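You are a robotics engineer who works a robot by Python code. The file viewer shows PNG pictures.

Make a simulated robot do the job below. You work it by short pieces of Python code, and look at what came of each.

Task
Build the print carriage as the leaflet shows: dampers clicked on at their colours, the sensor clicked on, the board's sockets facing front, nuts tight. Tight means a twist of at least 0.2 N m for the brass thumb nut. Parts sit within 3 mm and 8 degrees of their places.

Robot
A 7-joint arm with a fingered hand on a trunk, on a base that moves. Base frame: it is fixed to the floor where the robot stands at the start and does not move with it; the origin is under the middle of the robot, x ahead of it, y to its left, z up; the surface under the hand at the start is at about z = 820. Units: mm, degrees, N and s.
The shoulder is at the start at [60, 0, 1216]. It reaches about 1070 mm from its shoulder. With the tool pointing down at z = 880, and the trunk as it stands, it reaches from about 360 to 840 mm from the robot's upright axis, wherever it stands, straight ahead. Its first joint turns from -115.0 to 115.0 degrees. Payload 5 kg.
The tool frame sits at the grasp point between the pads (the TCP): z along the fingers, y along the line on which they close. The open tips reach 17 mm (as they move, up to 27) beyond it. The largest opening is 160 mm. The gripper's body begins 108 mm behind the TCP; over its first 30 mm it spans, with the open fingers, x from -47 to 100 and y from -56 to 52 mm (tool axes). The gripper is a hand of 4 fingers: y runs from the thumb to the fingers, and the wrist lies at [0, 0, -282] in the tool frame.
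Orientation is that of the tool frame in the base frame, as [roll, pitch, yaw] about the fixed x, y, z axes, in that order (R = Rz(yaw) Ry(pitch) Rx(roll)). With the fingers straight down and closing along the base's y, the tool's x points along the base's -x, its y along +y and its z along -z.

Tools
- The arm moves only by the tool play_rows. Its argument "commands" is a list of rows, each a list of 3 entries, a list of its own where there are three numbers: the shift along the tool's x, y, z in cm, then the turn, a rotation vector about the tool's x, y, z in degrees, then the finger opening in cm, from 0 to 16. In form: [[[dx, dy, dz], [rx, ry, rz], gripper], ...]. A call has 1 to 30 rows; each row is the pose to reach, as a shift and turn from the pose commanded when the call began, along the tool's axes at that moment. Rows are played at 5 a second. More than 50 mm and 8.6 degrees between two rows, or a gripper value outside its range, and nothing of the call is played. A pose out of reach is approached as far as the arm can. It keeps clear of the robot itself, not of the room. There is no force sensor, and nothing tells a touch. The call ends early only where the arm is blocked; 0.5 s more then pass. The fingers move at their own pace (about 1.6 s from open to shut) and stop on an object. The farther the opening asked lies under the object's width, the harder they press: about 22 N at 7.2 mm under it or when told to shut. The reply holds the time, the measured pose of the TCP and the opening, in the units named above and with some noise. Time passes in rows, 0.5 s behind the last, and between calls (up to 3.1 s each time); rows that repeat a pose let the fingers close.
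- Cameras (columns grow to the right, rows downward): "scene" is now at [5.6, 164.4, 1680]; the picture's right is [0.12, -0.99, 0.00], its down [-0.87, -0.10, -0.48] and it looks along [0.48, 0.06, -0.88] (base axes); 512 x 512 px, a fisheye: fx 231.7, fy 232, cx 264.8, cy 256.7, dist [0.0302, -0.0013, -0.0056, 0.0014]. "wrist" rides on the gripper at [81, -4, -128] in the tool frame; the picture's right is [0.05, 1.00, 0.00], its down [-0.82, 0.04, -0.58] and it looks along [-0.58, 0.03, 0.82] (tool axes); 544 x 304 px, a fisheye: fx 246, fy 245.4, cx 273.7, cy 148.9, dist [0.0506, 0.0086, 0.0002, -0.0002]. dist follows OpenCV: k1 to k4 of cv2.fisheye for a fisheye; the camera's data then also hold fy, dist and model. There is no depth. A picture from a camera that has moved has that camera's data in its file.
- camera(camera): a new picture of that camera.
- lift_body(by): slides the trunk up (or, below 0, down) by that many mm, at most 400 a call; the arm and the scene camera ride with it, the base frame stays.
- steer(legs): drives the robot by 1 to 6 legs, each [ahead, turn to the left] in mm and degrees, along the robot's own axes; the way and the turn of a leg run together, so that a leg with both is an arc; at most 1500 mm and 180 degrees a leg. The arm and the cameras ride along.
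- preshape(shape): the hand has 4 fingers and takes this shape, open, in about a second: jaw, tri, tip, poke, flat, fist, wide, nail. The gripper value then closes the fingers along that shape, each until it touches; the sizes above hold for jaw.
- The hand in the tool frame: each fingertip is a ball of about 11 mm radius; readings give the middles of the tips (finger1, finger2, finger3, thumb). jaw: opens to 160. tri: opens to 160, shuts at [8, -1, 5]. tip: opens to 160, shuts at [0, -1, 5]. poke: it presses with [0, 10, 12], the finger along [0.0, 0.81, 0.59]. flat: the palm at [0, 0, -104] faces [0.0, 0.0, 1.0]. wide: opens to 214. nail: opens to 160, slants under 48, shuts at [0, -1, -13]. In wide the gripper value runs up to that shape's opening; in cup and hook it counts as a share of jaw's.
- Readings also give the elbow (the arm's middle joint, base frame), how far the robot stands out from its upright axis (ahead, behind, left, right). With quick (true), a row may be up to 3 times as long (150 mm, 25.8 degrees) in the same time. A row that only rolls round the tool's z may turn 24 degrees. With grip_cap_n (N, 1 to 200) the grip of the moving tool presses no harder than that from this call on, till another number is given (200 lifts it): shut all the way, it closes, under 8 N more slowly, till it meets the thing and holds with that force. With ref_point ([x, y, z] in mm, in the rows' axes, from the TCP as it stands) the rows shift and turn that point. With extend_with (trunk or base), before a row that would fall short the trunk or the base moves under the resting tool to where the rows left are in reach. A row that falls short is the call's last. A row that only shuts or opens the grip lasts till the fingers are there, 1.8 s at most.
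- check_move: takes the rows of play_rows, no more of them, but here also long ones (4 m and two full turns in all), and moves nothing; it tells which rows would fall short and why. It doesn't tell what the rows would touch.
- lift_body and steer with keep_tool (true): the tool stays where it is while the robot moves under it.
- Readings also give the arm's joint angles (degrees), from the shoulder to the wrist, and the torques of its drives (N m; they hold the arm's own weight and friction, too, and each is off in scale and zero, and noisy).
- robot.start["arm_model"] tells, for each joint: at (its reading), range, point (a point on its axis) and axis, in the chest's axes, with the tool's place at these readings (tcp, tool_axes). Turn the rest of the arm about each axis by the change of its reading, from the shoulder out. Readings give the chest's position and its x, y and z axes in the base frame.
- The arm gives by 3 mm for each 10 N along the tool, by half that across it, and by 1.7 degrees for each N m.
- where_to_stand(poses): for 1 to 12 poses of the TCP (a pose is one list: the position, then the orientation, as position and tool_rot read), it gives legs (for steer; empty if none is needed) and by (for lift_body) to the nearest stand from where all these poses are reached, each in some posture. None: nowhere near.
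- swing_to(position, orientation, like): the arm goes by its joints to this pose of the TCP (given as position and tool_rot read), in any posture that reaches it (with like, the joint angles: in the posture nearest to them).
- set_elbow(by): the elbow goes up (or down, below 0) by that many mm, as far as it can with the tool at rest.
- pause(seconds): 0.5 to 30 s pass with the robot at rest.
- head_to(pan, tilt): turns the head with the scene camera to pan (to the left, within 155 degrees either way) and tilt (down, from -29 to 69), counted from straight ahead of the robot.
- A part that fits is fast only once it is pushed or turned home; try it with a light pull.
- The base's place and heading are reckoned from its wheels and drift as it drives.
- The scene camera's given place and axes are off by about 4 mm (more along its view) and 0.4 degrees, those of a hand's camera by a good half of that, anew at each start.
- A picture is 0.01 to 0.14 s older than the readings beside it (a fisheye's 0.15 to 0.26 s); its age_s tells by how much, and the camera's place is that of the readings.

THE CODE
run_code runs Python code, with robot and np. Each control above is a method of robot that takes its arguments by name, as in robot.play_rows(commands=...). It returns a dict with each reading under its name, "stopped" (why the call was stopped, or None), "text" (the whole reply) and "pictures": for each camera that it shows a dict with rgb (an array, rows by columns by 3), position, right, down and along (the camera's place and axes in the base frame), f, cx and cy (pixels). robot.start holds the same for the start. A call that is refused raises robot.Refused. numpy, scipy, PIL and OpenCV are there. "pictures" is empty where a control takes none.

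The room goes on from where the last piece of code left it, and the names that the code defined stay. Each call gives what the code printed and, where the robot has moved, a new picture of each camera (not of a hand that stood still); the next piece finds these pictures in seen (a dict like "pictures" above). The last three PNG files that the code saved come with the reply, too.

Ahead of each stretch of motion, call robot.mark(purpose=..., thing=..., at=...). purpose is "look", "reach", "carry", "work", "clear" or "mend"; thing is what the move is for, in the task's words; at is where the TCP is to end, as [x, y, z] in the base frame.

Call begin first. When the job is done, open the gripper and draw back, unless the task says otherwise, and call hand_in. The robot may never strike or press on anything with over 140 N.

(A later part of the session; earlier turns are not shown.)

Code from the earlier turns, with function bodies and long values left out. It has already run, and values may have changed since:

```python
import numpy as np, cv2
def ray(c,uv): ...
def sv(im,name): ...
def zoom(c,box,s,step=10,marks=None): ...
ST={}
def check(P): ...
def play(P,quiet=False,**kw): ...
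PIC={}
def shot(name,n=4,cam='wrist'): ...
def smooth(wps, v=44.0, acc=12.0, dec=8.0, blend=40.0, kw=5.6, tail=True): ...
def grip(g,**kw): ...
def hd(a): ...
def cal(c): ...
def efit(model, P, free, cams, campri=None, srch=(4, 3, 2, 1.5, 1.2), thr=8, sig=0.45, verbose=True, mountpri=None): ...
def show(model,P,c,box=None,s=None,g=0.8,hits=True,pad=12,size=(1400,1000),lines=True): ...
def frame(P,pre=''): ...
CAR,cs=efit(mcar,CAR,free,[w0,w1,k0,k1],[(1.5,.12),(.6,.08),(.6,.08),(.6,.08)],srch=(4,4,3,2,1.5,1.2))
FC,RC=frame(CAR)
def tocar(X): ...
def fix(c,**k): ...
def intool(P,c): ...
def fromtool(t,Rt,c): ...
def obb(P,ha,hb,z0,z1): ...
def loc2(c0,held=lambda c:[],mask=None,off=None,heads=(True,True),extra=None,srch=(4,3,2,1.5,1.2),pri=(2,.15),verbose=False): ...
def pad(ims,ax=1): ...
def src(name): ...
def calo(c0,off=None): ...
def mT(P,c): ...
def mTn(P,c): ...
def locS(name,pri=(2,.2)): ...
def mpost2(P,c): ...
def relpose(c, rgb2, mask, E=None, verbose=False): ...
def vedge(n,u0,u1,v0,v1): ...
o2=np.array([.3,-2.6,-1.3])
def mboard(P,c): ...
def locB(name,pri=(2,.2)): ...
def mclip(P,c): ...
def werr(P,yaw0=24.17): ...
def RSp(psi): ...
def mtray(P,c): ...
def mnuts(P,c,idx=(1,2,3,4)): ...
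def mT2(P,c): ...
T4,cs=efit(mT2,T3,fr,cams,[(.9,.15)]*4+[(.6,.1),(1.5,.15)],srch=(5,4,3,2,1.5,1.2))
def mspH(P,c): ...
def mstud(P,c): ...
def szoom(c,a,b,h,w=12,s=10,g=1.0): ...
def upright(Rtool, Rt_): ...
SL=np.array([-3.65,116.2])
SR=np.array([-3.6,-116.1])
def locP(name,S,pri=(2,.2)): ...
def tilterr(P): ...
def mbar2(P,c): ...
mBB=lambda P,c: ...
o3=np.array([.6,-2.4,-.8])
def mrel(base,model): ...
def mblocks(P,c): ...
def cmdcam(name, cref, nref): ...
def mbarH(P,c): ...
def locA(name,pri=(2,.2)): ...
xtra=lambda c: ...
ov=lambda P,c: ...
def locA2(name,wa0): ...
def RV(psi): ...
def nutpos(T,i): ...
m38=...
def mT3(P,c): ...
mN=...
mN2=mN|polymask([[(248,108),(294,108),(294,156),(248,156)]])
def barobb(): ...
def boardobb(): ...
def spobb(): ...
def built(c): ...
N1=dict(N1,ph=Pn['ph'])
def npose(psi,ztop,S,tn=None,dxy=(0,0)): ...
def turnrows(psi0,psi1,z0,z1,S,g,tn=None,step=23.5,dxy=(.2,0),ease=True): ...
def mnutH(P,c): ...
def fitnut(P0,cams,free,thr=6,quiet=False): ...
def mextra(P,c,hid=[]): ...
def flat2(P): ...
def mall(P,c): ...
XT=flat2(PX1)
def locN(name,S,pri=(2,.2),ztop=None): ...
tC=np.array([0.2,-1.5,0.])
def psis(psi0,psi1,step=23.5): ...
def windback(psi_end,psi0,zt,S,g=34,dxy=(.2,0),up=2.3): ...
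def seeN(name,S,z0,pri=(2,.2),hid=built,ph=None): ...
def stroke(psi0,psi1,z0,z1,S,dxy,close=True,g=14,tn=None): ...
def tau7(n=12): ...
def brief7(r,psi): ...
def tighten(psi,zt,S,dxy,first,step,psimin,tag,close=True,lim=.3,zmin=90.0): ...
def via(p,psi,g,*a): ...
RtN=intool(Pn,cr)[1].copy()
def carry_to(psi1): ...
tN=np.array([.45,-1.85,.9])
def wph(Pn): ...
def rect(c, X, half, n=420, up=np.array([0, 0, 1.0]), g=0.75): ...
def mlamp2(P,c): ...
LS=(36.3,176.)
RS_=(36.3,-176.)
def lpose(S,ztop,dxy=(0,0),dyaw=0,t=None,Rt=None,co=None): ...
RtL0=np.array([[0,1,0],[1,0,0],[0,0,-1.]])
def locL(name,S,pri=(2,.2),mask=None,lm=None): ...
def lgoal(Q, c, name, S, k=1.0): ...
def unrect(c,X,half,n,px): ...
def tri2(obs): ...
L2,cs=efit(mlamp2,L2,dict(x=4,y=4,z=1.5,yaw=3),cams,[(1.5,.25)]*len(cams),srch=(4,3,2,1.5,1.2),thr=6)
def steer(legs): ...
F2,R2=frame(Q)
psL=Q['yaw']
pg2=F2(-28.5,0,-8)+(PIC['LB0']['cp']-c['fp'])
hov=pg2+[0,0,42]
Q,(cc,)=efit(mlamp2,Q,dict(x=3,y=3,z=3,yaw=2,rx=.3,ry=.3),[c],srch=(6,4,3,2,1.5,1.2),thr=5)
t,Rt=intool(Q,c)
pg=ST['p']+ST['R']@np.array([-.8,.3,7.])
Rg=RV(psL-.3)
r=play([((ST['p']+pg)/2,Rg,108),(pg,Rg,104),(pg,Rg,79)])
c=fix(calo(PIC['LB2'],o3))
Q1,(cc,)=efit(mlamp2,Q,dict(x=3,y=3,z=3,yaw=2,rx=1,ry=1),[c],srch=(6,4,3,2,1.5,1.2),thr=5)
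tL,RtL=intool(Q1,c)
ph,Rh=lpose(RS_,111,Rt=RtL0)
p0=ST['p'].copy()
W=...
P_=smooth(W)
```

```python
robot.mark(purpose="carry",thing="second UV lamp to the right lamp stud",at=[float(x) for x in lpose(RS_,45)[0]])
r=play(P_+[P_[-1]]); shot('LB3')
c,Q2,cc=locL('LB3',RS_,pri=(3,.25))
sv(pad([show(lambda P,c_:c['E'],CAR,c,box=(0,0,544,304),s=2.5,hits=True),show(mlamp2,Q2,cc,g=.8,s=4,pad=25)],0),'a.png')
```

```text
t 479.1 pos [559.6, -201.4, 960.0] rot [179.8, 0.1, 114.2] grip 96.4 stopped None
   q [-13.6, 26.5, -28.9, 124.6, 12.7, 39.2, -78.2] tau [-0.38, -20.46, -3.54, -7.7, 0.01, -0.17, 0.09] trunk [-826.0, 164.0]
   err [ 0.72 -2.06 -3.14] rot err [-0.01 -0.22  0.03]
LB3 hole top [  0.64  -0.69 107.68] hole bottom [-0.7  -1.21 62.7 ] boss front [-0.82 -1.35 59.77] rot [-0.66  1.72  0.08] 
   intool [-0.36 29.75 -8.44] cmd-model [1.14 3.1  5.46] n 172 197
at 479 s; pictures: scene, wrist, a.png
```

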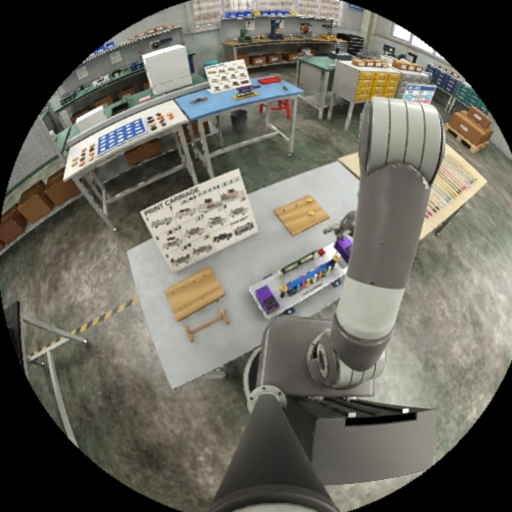

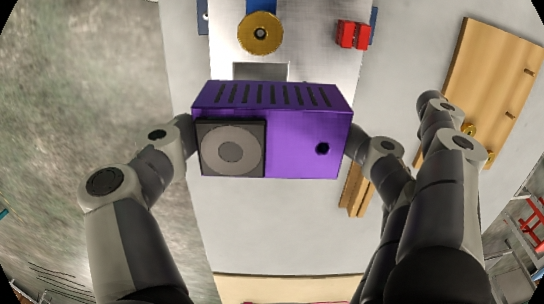

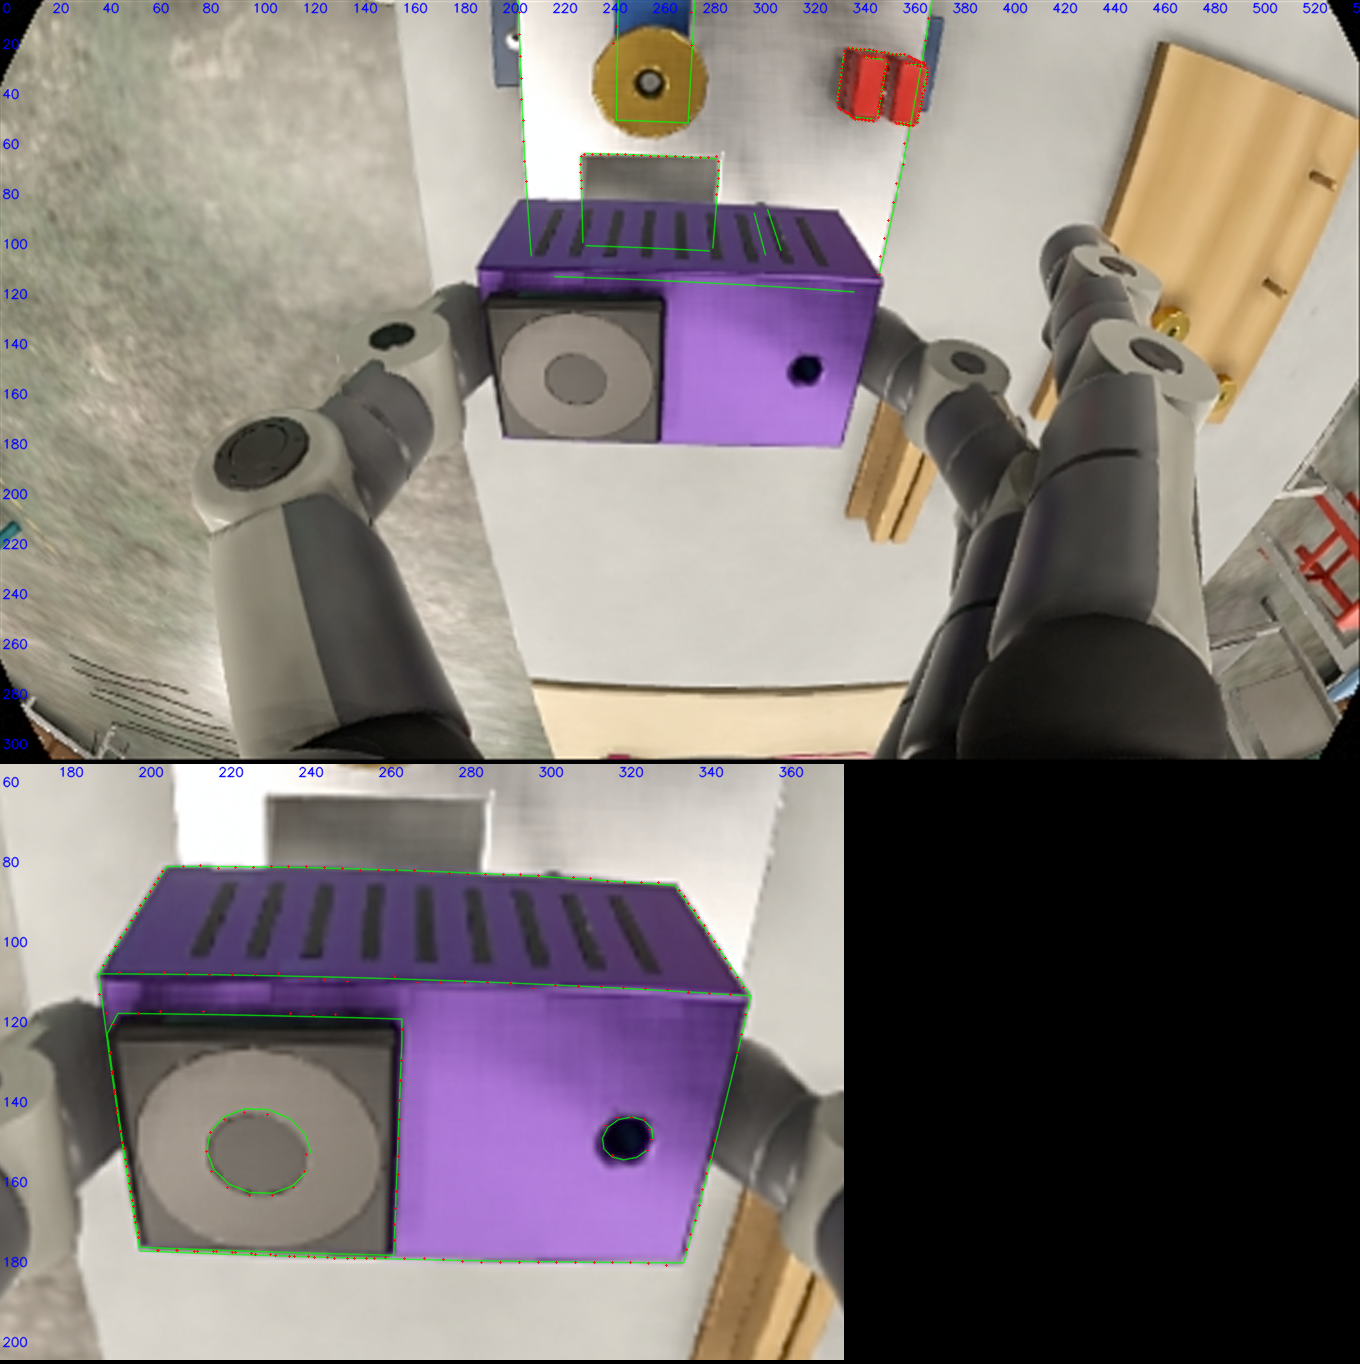

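```python
G=lgoal(Q2,c,'LB3',RS_,.85)
rows=[G(z)+(79,) for z in(106.5,104.5,102.5,100.5,98.5,96.5,96,96)]
r=play(rows); shot('LB4'); c,Q3,cc=locL('LB4',RS_,pri=(3,.25))
```

```text
t 480.8 pos [559.3, -199.3, 948.3] rot [178.3, -0.7, 114.2] grip 96.4 stopped None
   q [-10.2, 27.4, -26.2, 125.4, 16.6, 36.9, -81.6] tau [-0.57, -20.5, -2.52, -7.18, 0.1, -0.3, 0.04] trunk [-826.0, 164.0]
   err [ 1.08 -0.58 -2.47] rot err [ 0.23 -0.16  0.09]
LB4 hole top [ 1.22  0.38 96.21] hole bottom [ 0.88  0.54 51.22] boss front [ 0.84  0.56 46.74] rot [ 0.2   0.44 -0.  ] 
   intool [-0.32 29.76 -8.46] cmd-model [0.01 2.7  5.25] n 162 202
at 481 s; pictures: scene, wrist
```

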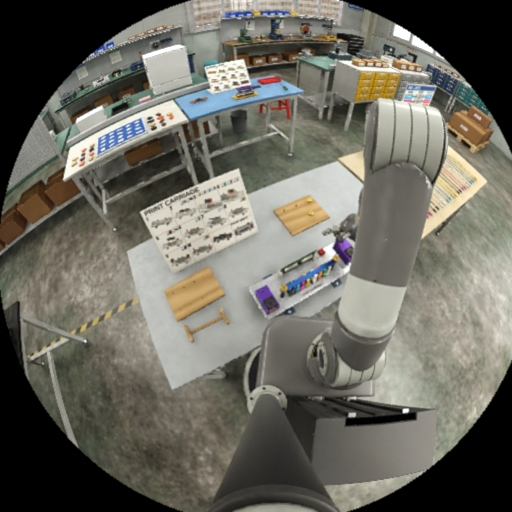

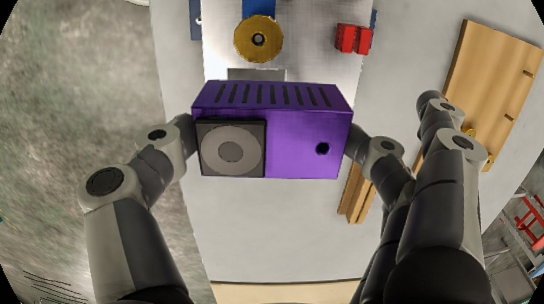

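```python
rows=[G(z,(-.7,-.35))+(79,) for z in(93,86,77,68,60,54.5,51,48.5,46.5,45,44.5,44.5)]
r=play(rows); shot('LB5'); c,Q4,cc=locL('LB5',RS_,pri=(3,.25))
sv(pad([show(lambda P,c_:c['E'],CAR,c,box=(100,0,444,304),s=2.5,hits=True),show(mlamp2,Q4,cc,g=.8,s=4,pad=25)],1),'a.png')
```

```text
t 483.3 pos [559.1, -199.8, 896.7] rot [178.3, -0.6, 114.1] grip 96.5 stopped None
   q [-5.2, 33.6, -20.5, 125.2, 23.5, 29.6, -84.2] tau [-1.24, -19.97, -3.63, -5.0, -0.43, 0.25, 0.21] trunk [-826.0, 164.0]
   err [ 1.38 -0.47 -2.57] rot err [ 0.14 -0.21 -0.01]
LB5 hole top [-0.29  0.82 45.61] hole bottom [-0.72  0.43  0.62] boss front [-0.77  0.78 -3.73] rot [-0.5   0.54 -0.33] 
   intool [-0.28 30.03 -8.41] cmd-model [1.1  1.85 4.28] n 135 191
at 483 s; pictures: scene, wrist, a.png
```

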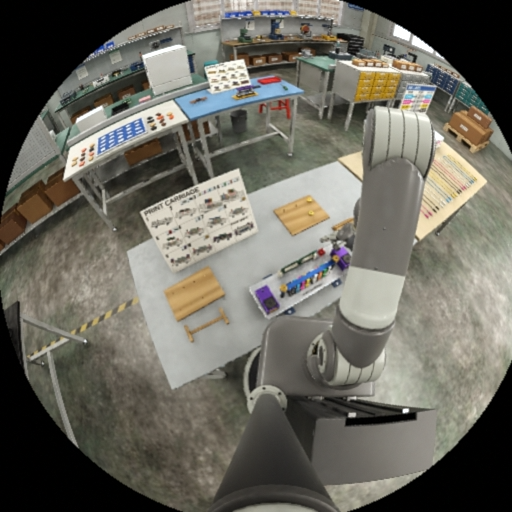

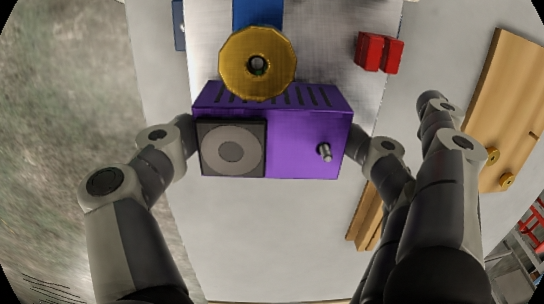

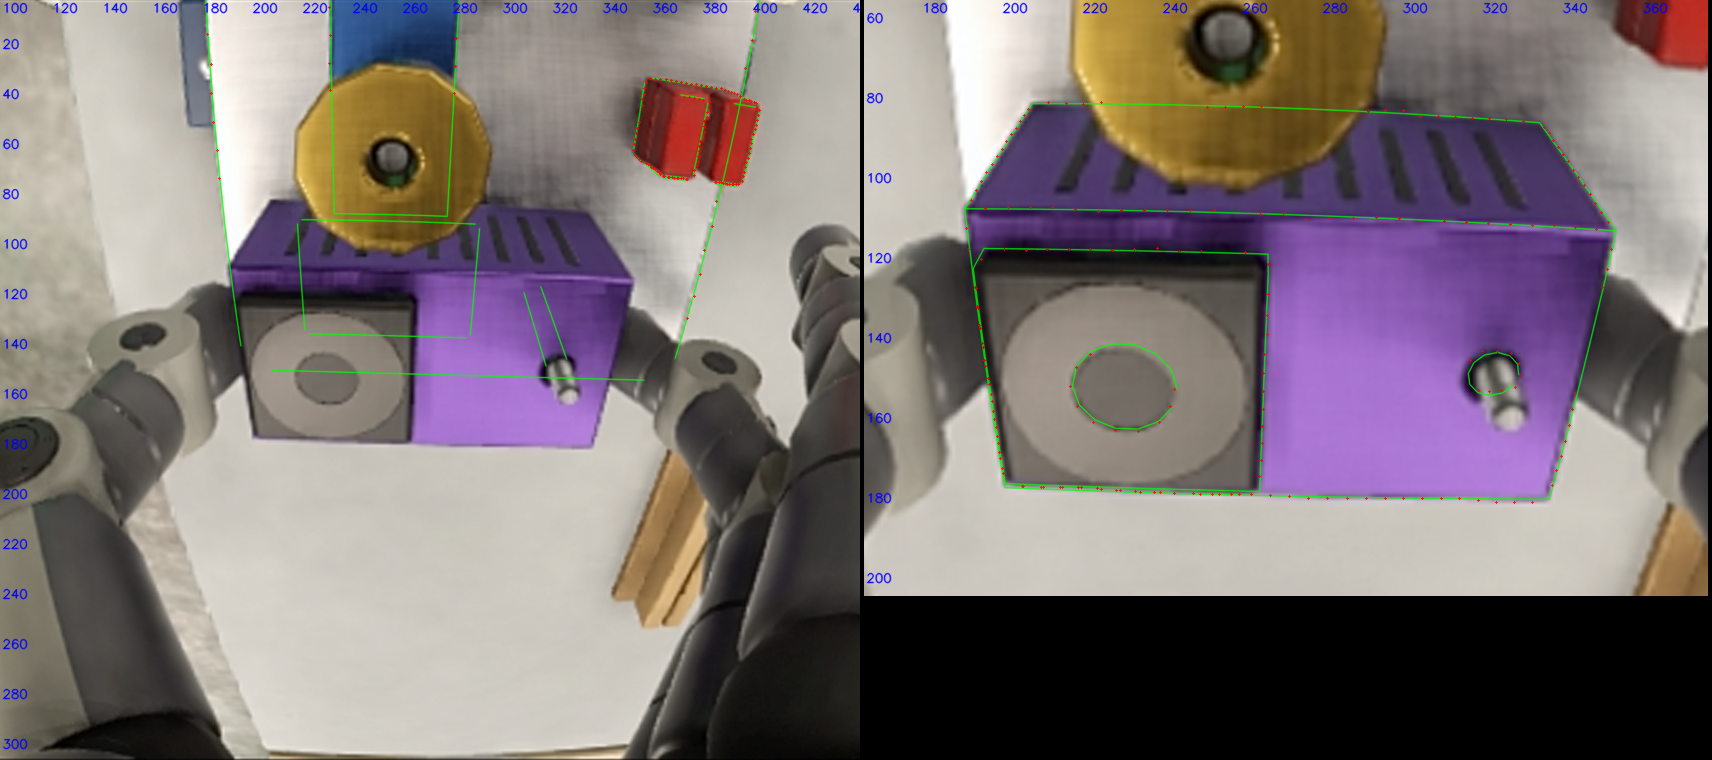

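```python
robot.mark(purpose="clear",thing="second UV lamp",at=[float(x) for x in ST['p']+[0,0,60]])
r=grip(110); shot('LB6'); c,Q5,cc=locL('LB6',RS_,pri=(3,.25))
src('ray')
sv(pad([zoom(PIC['NB2'],(90,80,520,250),3.2,10),zoom(PIC['NB0'],(90,80,520,250),3.2,10)],0),'a.png'); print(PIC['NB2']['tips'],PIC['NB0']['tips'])
```

```text
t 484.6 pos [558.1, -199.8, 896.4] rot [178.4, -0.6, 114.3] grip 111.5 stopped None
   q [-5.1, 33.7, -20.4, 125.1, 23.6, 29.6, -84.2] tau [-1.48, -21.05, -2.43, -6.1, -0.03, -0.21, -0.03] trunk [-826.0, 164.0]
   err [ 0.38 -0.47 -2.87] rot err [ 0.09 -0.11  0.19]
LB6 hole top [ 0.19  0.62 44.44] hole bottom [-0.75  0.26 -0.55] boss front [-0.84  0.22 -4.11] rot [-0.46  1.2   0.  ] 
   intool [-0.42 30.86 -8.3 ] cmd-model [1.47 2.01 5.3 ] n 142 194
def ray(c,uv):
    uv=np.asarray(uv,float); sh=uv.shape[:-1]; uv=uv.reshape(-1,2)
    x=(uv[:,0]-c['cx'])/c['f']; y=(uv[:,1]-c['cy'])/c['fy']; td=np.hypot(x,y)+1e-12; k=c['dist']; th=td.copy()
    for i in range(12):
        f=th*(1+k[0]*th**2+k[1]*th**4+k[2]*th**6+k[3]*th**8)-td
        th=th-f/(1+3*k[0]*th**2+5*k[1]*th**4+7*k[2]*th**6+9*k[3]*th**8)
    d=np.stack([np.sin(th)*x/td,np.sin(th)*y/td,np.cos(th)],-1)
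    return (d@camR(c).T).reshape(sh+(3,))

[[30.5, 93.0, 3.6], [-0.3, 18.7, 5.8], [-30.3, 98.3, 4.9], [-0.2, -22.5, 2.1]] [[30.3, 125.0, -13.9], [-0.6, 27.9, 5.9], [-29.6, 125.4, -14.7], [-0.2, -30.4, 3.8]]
at 485 s; pictures: scene, wrist, a.png
```

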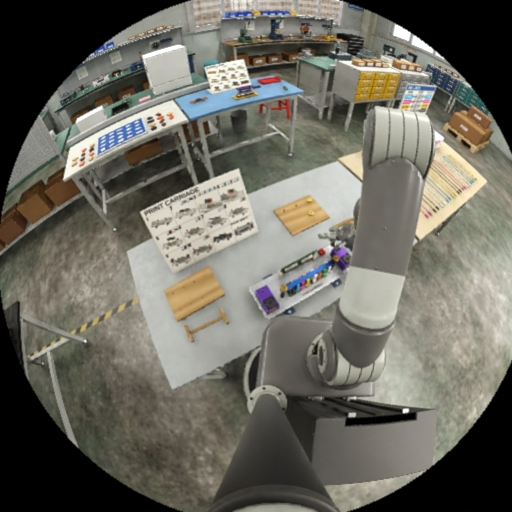

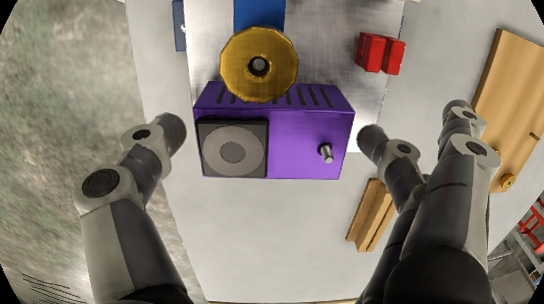

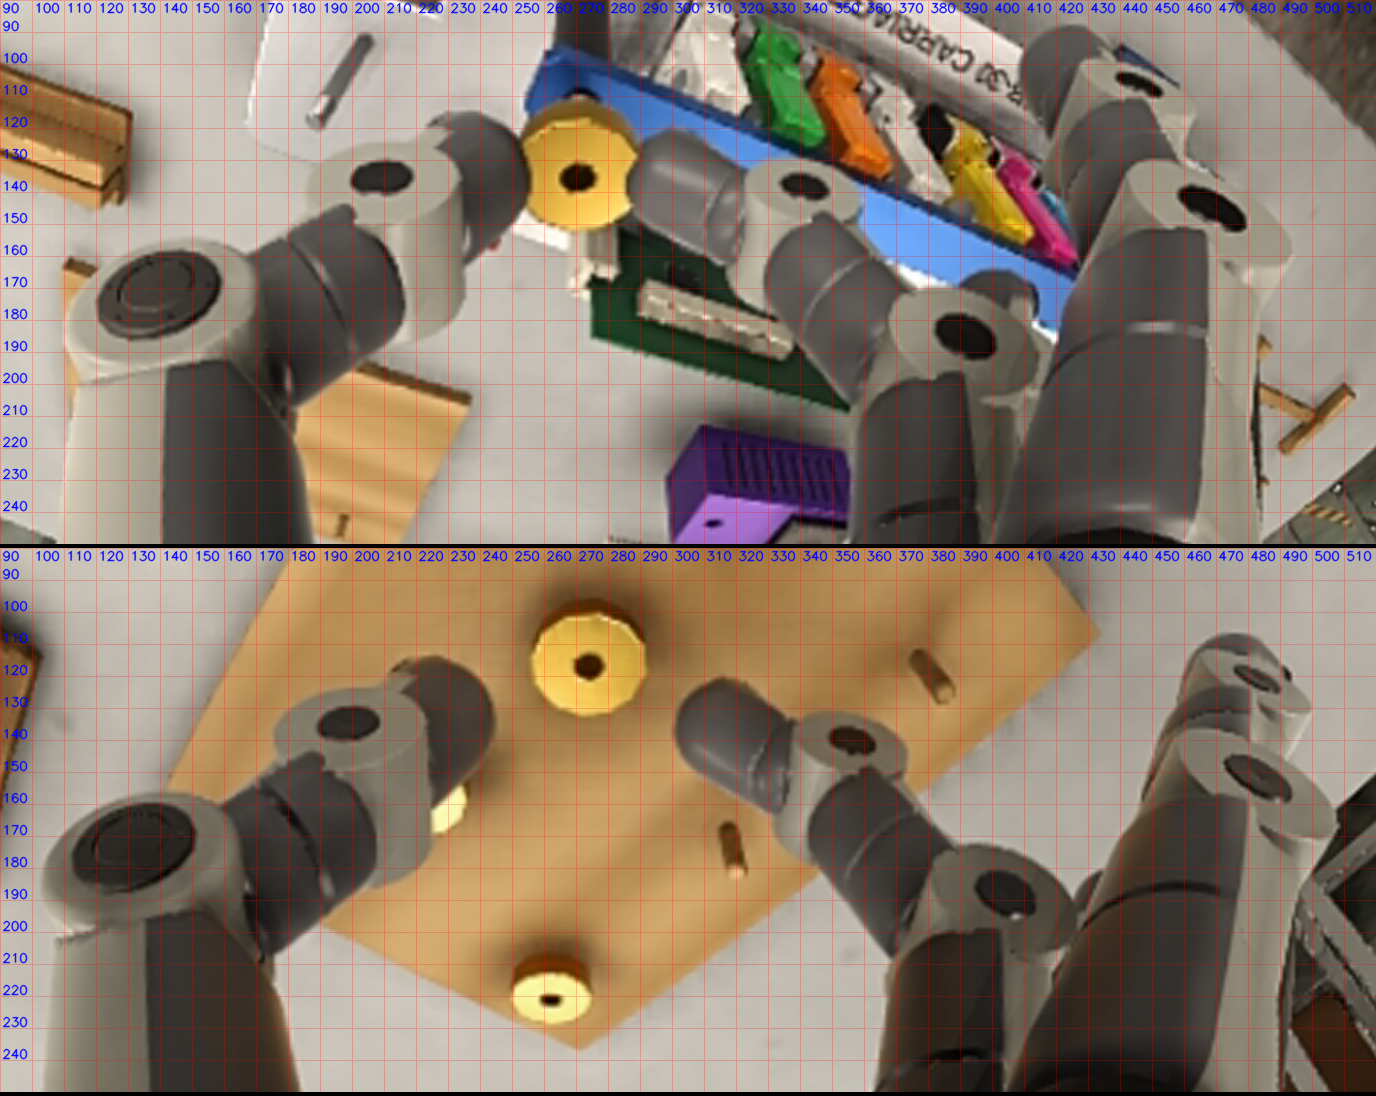

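```python
def onx(n,uv,x):
    c=cal(PIC[n]); o=c['fR'].T@(c['position']-c['fp']); d=c['fR'].T@ray(c,np.array(uv,float)); return o+d*(x-o[0])/d[0]
for n,pts in(('NB2',dict(tD=((209,135.5),13),tDe=((186,139),13),tP=((139,172),15),tPe=((110,184),15),fD=((341,138),11),fDe=((359,143),11),fP=((392,185),12),fPe=((415,194),12),iD=((446,106),41),iP=((469,145),42))),
             ('NB0',dict(tD=((198.8,134.7),13),tDe=((176,139),13),tP=((132,172.5),15),tPe=((103,185),15),fD=((356,140),11),fDe=((373,145),11),fP=((404,188),12),fPe=((426,197),12),iD=((483,121),41),iP=((483,152),42)))):
    print(n,{k:onx(n,uv,x).round(0).tolist() for k,(uv,x) in pts.items()})
```

```text
NB2 {'tD': [13.0, -34.0, -21.0], 'tDe': [13.0, -46.0, -25.0], 'tP': [15.0, -58.0, -55.0], 'tPe': [15.0, -68.0, -64.0], 'fD': [11.0, 37.0, -15.0], 'fDe': [11.0, 47.0, -19.0], 'fP': [12.0, 53.0, -54.0], 'fPe': [12.0, 62.0, -60.0], 'iD': [41.0, 89.0, -25.0], 'iP': [42.0, 73.0, -64.0]}
NB0 {'tD': [13.0, -40.0, -21.0], 'tDe': [13.0, -51.0, -26.0], 'tP': [15.0, -61.0, -56.0], 'tPe': [15.0, -71.0, -65.0], 'fD': [11.0, 46.0, -16.0], 'fDe': [11.0, 55.0, -20.0], 'fP': [12.0, 58.0, -56.0], 'fPe': [12.0, 67.0, -62.0], 'iD': [41.0, 106.0, -38.0], 'iP': [42.0, 77.0, -68.0]}
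at 485 s; pictures: none, as the robot has not moved
```

```python
def chain(pts,rs,n=8):
    S=[]
    for i in range(len(pts)-1):
        for t in np.linspace(0,1,n): S.append(list(np.array(pts[i])*(1-t)+np.array(pts[i+1])*t)+[rs[i]*(1-t)+rs[i+1]*t])
    return S
def disc(p,r,hw):  # joint barrel as spheres along x
    return [[p[0]+x,p[1],p[2],r] for x in np.linspace(-(hw-r*.45),hw-r*.45,3)]
def handS(state):
    if state=='c': T=[(0,-22,3.5),(0,-34,-21),(0,-58,-55),(0,-45,-115)]; Fg=[(0,19,5.5),(0,37,-15),(0,53,-54),(0,42,-115)]; I=[[(95,4),(89,-25),(73,-64),(42,-115)],[(111,-3),(98,-31),(75,-66),(42,-115)]]
    else: T=[(0,-30,3.8),(0,-40,-21),(0,-61,-56),(0,-45,-115)]; Fg=[(0,27.5,5.8),(0,46,-16),(0,58,-56),(0,42,-115)]; I=[[(125,-14),(106,-38),(77,-68),(42,-115)],[(111,-3),(98,-31),(75,-66),(42,-115)]]
    A=chain(T,[12.7,12.7,14,15])+disc(T[1],13,13)+disc(T[2],14,15); B=chain(Fg,[11,11,12,13])+disc(Fg[1],11,11)+disc(Fg[2],12,12); C=[]
    for J in I:
        for x in(30,-30): C+=chain([(x,)+j for j in J],[11,12,13,13])
    return dict(thumb=np.array(A),finger=np.array(B),idle=np.array(C))
def dbox(p,lo,hi): return np.linalg.norm(np.maximum(np.maximum(np.array(lo)-p,p-np.array(hi)),0),axis=1)
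def dcyl(p,c,r,z0,z1): return np.hypot(np.maximum(np.hypot(p[:,0]-c[0],p[:,1]-c[1])-r,0),np.maximum(np.maximum(z0-p[:,2],p[:,2]-z1),0))
def obst(p):
    O=dict(bar=dbox(p,(-12.6,-128,66),(5.4,128,73.8)),damp=dbox(p,(-21,-86,0),(26,86,66)),board=dbox(p,(64,-80,0),(78,80,62)),clip=dbox(p,(62,-87,0),(82,87,38)),sens=dbox(p,(59,-134,0),(85,-110,24)))
    O['nut']=np.minimum(dcyl(p,SL,12.7,73.8,88.3),dcyl(p,SR,12.7,73.8,88.3)); O['spacer']=np.minimum(dcyl(p,SL,8,0,66),dcyl(p,SR,8,0,66))
    O['fan']=np.minimum(dbox(p,(-38,157,0),(2,195,51.3)),dbox(p,(-38,-195,0),(2,-157,51.3)))
    return O
def clear(S,psi,z,state,R=None):
    R=RC.T@(RV(psi) if R is None else R); out={}
    for k,H in handS(state).items():
        p=np.array([S[0],S[1],z])+(H[:,:3]-tC)@R.T; O=obst(p); j=min(O,key=lambda q:(O[q]-H[:,3]).min()); out[k]=((O[j]-H[:,3]).min(),j)
    return out
for S in(RS_,LS):
    print(S)
    for ps in range(-180,180,15):
        a=clear(S,ps,62,'c'); b=clear(S,ps,62,'o'); d=clear(S,ps,69,'o')
        print(ps,' | '.join(' '.join('%s %3.0f %-6s'%(k[0],v[0],v[1]) for k,v in x.items()) for x in(a,b,d)))
```

```text
(36.3, -176.0)
-180 t  41 fan    f   5 fan    i   4 nut    | t  48 fan    f  -2 fan    i  13 nut    | t  49 fan    f   3 fan    i  17 nut   
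-165 t  42 fan    f   3 fan    i  16 fan    | t  45 sens   f  -3 fan    i  27 nut    | t  49 sens   f   2 fan    i  30 nut   
-150 t  40 sens   f   3 fan    i  15 fan    | t  39 sens   f  -4 fan    i  32 fan    | t  44 sens   f   2 fan    i  35 fan   
-135 t  36 sens   f   4 fan    i  16 fan    | t  34 sens   f  -2 fan    i  32 fan    | t  39 sens   f   3 fan    i  35 fan   
-120 t  33 sens   f   6 fan    i  15 fan    | t  30 sens   f   1 fan    i  32 fan    | t  36 sens   f   5 fan    i  35 fan   
-105 t  32 sens   f  10 fan    i  28 fan    | t  27 sens   f   6 fan    i  43 fan    | t  33 sens   f   9 fan    i  46 fan   
-90 t  28 nut    f  15 fan    i  46 fan    | t  27 sens   f  13 fan    i  59 fan    | t  28 nut    f  15 fan    i  62 fan   
-75 t  21 nut    f  20 fan    i  60 fan    | t  18 nut    f  20 fan    i  73 fan    | t  18 nut    f  22 fan    i  76 fan   
-60 t  15 bar    f  26 fan    i  70 fan    | t  11 nut    f  28 fan    i  81 fan    | t  11 nut    f  29 fan    i  85 fan   
-45 t   8 nut    f  31 fan    i  79 fan    | t   5 nut    f  34 fan    i  89 fan    | t   7 nut    f  36 fan    i  93 fan   
-30 t   6 nut    f  35 fan    i  89 fan    | t   2 nut    f  41 fan    i  98 fan    | t   6 nut    f  42 fan    i 102 fan   
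-15 t   7 fan    f  39 fan    i  87 sens   | t   1 fan    f  46 fan    i 103 sens   | t   6 fan    f  47 fan    i 106 sens  
0 t   4 fan    f  42 fan    i  71 sens   | t  -2 fan    f  50 fan    i  88 sens   | t   3 fan    f  51 fan    i  91 sens  
15 t   3 fan    f  44 fan    i  57 sens   | t  -3 fan    f  46 sens   i  73 sens   | t   2 fan    f  50 sens   i  77 sens  
30 t   3 fan    f  41 sens   i  45 sens   | t  -4 fan    f  40 sens   i  62 sens   | t   2 fan    f  44 sens   i  66 sens  
45 t   4 fan    f  37 sens   i  35 sens   | t  -2 fan    f  34 sens   i  47 board  | t   3 fan    f  40 sens   i  49 board 
60 t   6 fan    f  34 sens   i  13 board  | t   1 fan    f  30 sens   i  21 board  | t   5 fan    f  36 sens   i  23 board 
75 t  10 fan    f  32 sens   i  -9 board  | t   5 fan    f  27 sens   i  -4 board  | t   9 fan    f  33 sens   i   1 board 
90 t  14 fan    f  31 nut    i  -2 board  | t  12 fan    f  26 sens   i  -2 board  | t  15 fan    f  32 nut    i   2 board 
105 t  19 fan    f  22 nut    i -11 damp   | t  19 fan    f  20 nut    i -11 damp   | t  22 fan    f  20 nut    i  -5 damp  
120 t  25 fan    f  13 bar    i -11 bar    | t  26 fan    f   8 nut    i -11 bar    | t  28 fan    f   8 nut    i -11 bar   
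135 t  30 fan    f   6 nut    i -11 damp   | t  33 fan    f   0 bar    i -11 damp   | t  35 fan    f   1 nut    i  -5 damp  
150 t  34 fan    f   4 nut    i -11 bar    | t  39 fan    f  -3 nut    i -11 bar    | t  40 fan    f  -1 nut    i -11 bar   
165 t  38 fan    f   7 fan    i  -7 bar    | t  44 fan    f   2 fan    i  -1 damp   | t  46 fan    f   2 nut    i   1 damp  
(36.3, 176.0)
-180 t  41 fan    f   5 fan    i  16 fan    | t  48 fan    f  -2 fan    i  32 fan    | t  49 fan    f   3 fan    i  35 fan   
-165 t  42 fan    f   3 fan    i  16 fan    | t  50 fan    f  -3 fan    i  32 fan    | t  51 fan    f   2 fan    i  35 fan   
-150 t  42 fan    f   3 fan    i  15 fan    | t  50 fan    f  -4 fan    i  30 nut    | t  51 fan    f   2 fan    i  34 nut   
-135 t  41 fan    f   4 fan    i   7 nut    | t  49 fan    f  -2 fan    i  16 nut    | t  50 fan    f   3 fan    i  19 nut   
-120 t  39 fan    f   6 fan    i  -3 nut    | t  45 fan    f   1 fan    i   4 damp   | t  46 fan    f   4 nut    i   7 damp  
-105 t  35 fan    f   4 nut    i -11 bar    | t  40 fan    f  -2 nut    i -11 bar    | t  41 fan    f  -0 nut    i -11 bar   
-90 t  30 fan    f   5 nut    i -11 damp   | t  34 fan    f  -1 bar    i -11 damp   | t  36 fan    f   0 nut    i  -5 damp  
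-75 t  25 fan    f  11 bar    i -11 bar    | t  28 fan    f   6 nut    i -11 bar    | t  29 fan    f   6 nut    i -11 bar   
-60 t  20 fan    f  19 bar    i -11 damp   | t  21 fan    f  17 nut    i -11 damp   | t  23 fan    f  17 nut    i  -5 damp  
-45 t  15 fan    f  29 nut    i   4 damp   | t  13 fan    f  29 nut    i   5 board  | t  16 fan    f  29 nut    i   8 board 
-30 t  11 fan    f  35 fan    i -11 board  | t   6 fan    f  41 fan    i  -8 board  | t  10 fan    f  41 nut    i  -1 board 
-15 t   7 fan    f  39 fan    i   7 board  | t   1 fan    f  46 fan    i  15 board  | t   6 fan    f  47 fan    i  17 board 
0 t   4 fan    f  42 fan    i  31 clip   | t  -2 fan    f  50 fan    i  41 board  | t   3 fan    f  51 fan    i  43 board 
15 t   3 fan    f  44 fan    i  55 clip   | t  -3 fan    f  52 fan    i  66 board  | t   2 fan    f  53 fan    i  68 board 
30 t   3 fan    f  44 fan    i  78 clip   | t  -4 fan    f  52 fan    i  89 board  | t   2 fan    f  53 fan    i  92 board 
45 t   4 fan    f  43 fan    i 101 clip   | t  -2 fan    f  51 fan    i 109 board  | t   3 fan    f  52 fan    i 112 board 
60 t   6 fan    f  40 fan    i 101 fan    | t   1 fan    f  47 fan    i 107 fan    | t   5 fan    f  48 fan    i 111 fan   
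75 t   6 nut    f  37 fan    i  91 fan    | t   2 nut    f  42 fan    i 100 fan    | t   6 nut    f  43 fan    i 104 fan   
90 t   7 nut    f  32 fan    i  82 fan    | t   4 nut    f  36 fan    i  91 fan    | t   7 nut    f  37 fan    i  95 fan   
105 t  13 nut    f  27 fan    i  72 fan    | t  10 nut    f  30 fan    i  83 fan    | t  10 nut    f  31 fan    i  87 fan   
120 t  19 nut    f  22 fan    i  63 fan    | t  17 nut    f  22 fan    i  75 fan    | t  17 nut    f  24 fan    i  79 fan   
135 t  27 nut    f  17 fan    i  50 fan    | t  26 nut    f  15 fan    i  63 fan    | t  26 nut    f  17 fan    i  66 fan   
150 t  34 fan    f  11 fan    i  32 fan    | t  36 nut    f   8 fan    i  46 fan    | t  36 nut    f  11 fan    i  49 fan   
165 t  38 fan    f   7 fan    i  17 fan    | t  44 fan    f   2 fan    i  34 fan    | t  46 fan    f   6 fan    i  37 fan
at 485 s; pictures: none, as the robot has not moved
```

```python
ST['p']=ST['p']+[0,0,-1.9]
n3=nutpos(T4,3); hov=n3+[-.8,3,2.6]+np.array([0,0,26.8]); p0=ST['p'].copy()
P_=smooth([(p0+[0,0,66],None,110,None,22),via(hov+[-50,-10,50],45,45,None,40),via(hov,48,35)]); print(len(P_),check(P_))
robot.mark(purpose="reach",thing="third brass thumb nut",at=[float(x) for x in hov-[0,0,26]])
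r=play(P_+[P_[-1]]); c=shot('NE0')
cc=calo(c,o2); cc['mask']=m38; cc['nuts']=(3,4)
_,(cr,)=efit(mT3,T4,{},[cc],[(3,.25)],srch=(6,4,3,2,1.5,1.2))
print('cmd-model',c['cp']-cr['fp'],'nut in tool',cr['fR'].T@(n3-cr['fp']),r['fingertips'])
sv(show(mT3,T4,cr,box=(100,0,450,304),g=.9),'a.png')
```

```text
14 every row is in reach

t 488.0 pos [828.4, -134.3, 872.8] rot [179.6, 0.0, 137.8] grip 34.4 stopped None
   q [-13.5, 60.1, -18.4, 72.9, 5.5, 58.6, -85.3] tau [-0.37, -32.01, -3.54, -9.75, -0.03, -0.3, 0.07] trunk [-826.0, 164.0]
   err [ 0.42 -1.66 -0.9 ] rot err [ 0.3  -0.27 -0.2 ]
 | n 128 med 0.12
   cam 0  [-1.09 -0.37 -1.22 -0.22 -0.19 -0.07]
cmd-model [0.61 3.82 3.05] nut in tool [-0.36  1.45 26.36] [[29.4, 125.9, -14.7], [-0.2, 27.7, 6.0], [-30.1, 123.6, -14.0], [0.2, -30.8, 4.1]]
at 488 s; pictures: scene, wrist, a.png
```

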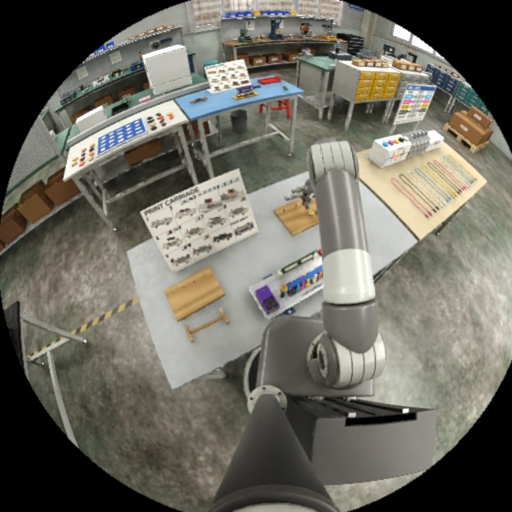

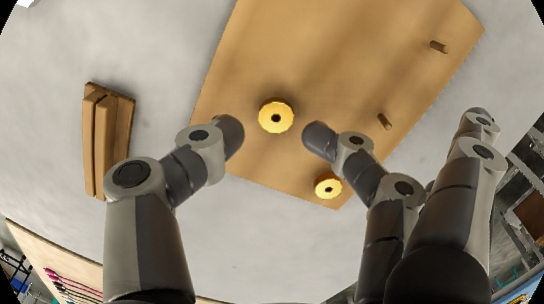

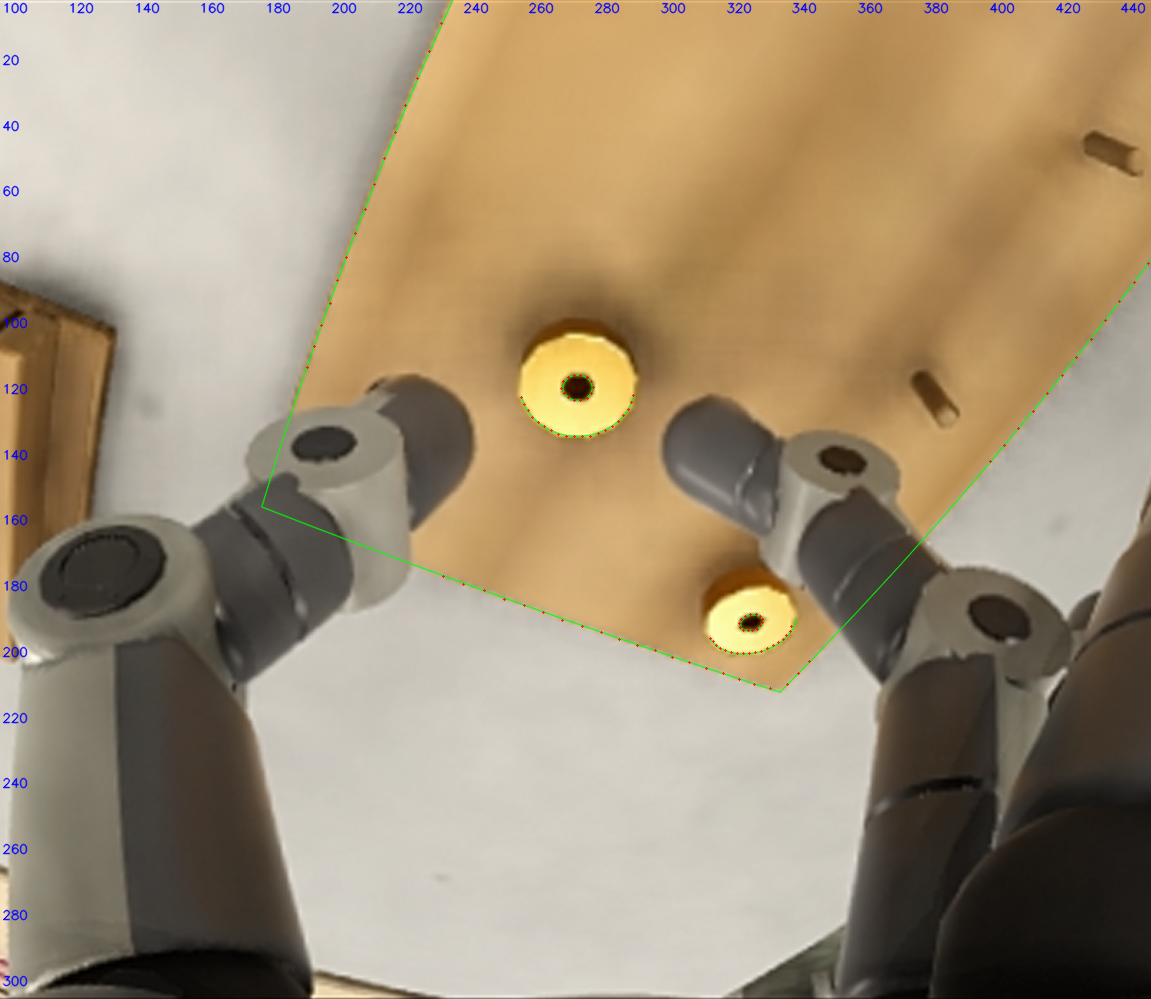

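```python
pg=ST['p']+ST['R']@np.array([-.2,2.7,26.0]); print(pg)
P_=smooth([(pg,None,35)],dec=6.)+[(pg,ST['R'],14)]
r=play(P_); c=shot('NE1')
cc=calo(c,o2); cc['mask']=mN2; cc['nuts']=(4,)
_,(cr,)=efit(mT3,T4,{},[cc],[(3,.25)],srch=(6,4,3,2,1.5,1.2))
P0=dict(N1,x=n3[0],y=n3[1],z=n3[2]+1,rx=0,ry=0)
Pn,(c3,)=fitnut(P0,[fix(cr,mask=mN)],dict(x=1.5,y=1.5,z=.7,rx=1,ry=1))
print('in tool',intool(Pn,cr)[0],'tcp model',cr['fp'],r['fingertips'])
sv(show(mnutH,Pn,c3,box=(225,90,325,175),g=1.0,s=7),'a.png')
```

```text
[ 829.93 -130.77  847.7 ]
t 490.1 pos [829.9, -132.9, 848.3] rot [179.8, 0.0, 137.8] grip 25.2 stopped None
   q [-13.2, 62.8, -17.8, 71.5, 6.1, 56.9, -84.4] tau [-0.35, -31.27, -2.26, -8.9, 0.43, -0.32, 0.13] trunk [-826.0, 164.0]
   err [-0.03 -2.13  0.6 ] rot err [ 0.15 -0.13 -0.2 ]
 | n 84 med 0.12
   cam 0  [-0.51 -1.18 -1.76 -0.01 -0.13  0.21]
{'x': 828.16, 'y': -136.85, 'z': 845.02, 'rx': 0.81, 'ry': 0.08, 'ph': 27.57} 48 0.27
in tool [ 0.45 -1.54 -0.11] tcp model [ 829.52 -136.    844.92] [[29.7, 107.1, -1.5], [-0.1, 18.2, 3.6], [-30.1, 104.9, 0.1], [0.2, -22.5, 2.9]]
at 490 s; pictures: scene, wrist, a.png
```

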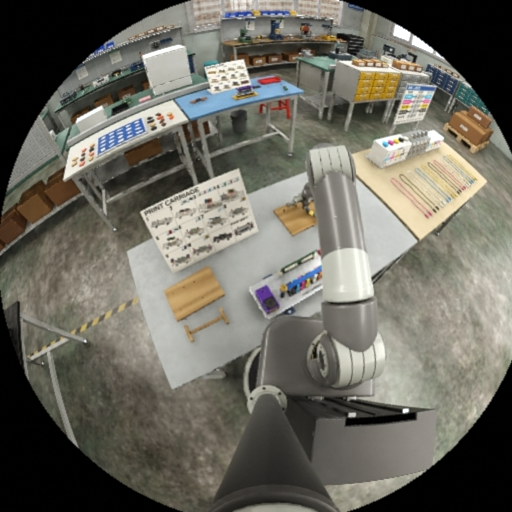

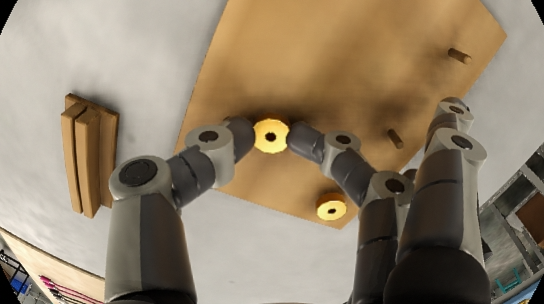

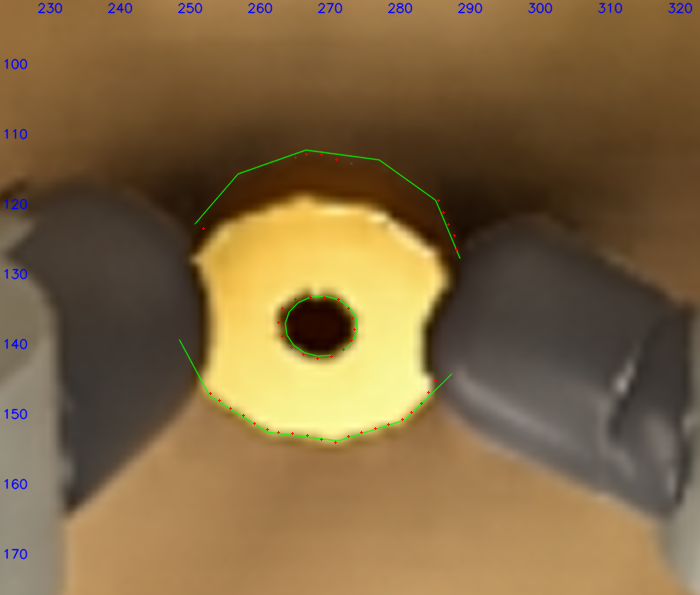

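```python
src('built'); src('obb')
def lampfr(S,dyaw=0,a=0.):
    o=FC(S[0]+a,S[1],0); return dict(x=o[0],y=o[1],z=o[2],yaw=np.degrees(np.arctan2(RC[1,0],RC[0,0]))+dyaw,rx=0,ry=0)
LOB=[obb(lampfr(S,0,-31),45.5,25.5,-1,45.5) for S in(LS,RS_)]+[obb(lampfr(S,0,-54),20,19.5,45,51.5) for S in(LS,RS_)]
def locC(name,mask,pri=(2,.2),studs=()):
    ex=lambda c:mextra(XT,c,LOB)
    return loc2(cal(PIC[name]),held=lambda c:list(built(c))+LOB,mask=mask,verbose=False,pri=pri,extra=ex)
def locN2(name,S,pri=(2.5,.2)):
    c=locC(name,mN2,pri)
    P0=dict(N1,**fromtool(tN,RtN,c))
    Pn,(cc,)=fitnut(P0,[fix(c,mask=mN)],dict(x=1.5,y=1.5,z=.7,rx=1,ry=1),quiet=True)
    F,R_=frame(Pn); top=tocar(F(0,0,0))-[*S,0]
    d=tocar(F(0,0,0))-tocar(c['position']); k=-(top[:2]@d[:2])/(d[:2]@d[:2])
    print(name,'nut top',top,'on the axis: z %.1f'%(top[2]+k*d[2]),'intool',intool(Pn,c)[0],'tcp z %.1f'%tocar(c['fp'])[2],'cmd-model',RC.T@(PIC[name]['cp']-c['fp']),'n',c['n'],'phase %.1f'%wph(Pn))
    return c,Pn,cc
tN=np.array([.45,-1.7,.8]); RtN=intool(Pn,cr)[1].copy()
coN=RC@np.array([1.2,2.2,3.0])
ph,Rh=npose(56,77.5,RS_); p0=ST['p'].copy()
W=[via(p0+[0,0,14],48,14,10,8),via(p0+[-25,-5,80],48,14),(ph+[25,5,26],Rh,14,None,22),(ph,Rh,14)]
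P_=smooth(W); print(len(P_),check(P_),check([npose(x,63,RS_,tC)+(14,) for x in np.linspace(56,-175,12)]))
robot.mark(purpose="carry",thing="third brass thumb nut to the right lamp stud",at=[float(x) for x in npose(56,63,RS_)[0]])
r=play(P_+[P_[-1]]); shot('NE2'); c,Pn,cc=locN2('NE2',RS_)
sv(pad([show(lambda P,c_:c['E'],CAR,c,box=(0,0,544,304),s=2.4,hits=True),show(mnutH,Pn,cc,box=(215,80,335,175),g=.9,s=6)],0),'a.png')
```

```text
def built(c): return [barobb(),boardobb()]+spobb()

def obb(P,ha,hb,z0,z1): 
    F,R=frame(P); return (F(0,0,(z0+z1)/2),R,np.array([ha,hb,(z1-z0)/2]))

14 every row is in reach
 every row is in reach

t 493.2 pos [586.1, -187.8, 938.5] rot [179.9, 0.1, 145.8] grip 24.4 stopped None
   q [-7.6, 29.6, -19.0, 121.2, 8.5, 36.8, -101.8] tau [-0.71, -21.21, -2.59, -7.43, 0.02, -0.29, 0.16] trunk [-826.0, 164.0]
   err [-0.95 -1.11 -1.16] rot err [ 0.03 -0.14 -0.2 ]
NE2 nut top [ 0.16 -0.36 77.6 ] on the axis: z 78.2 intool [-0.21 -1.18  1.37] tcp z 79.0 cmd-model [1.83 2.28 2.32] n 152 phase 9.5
at 493 s; pictures: scene, wrist, a.png
```

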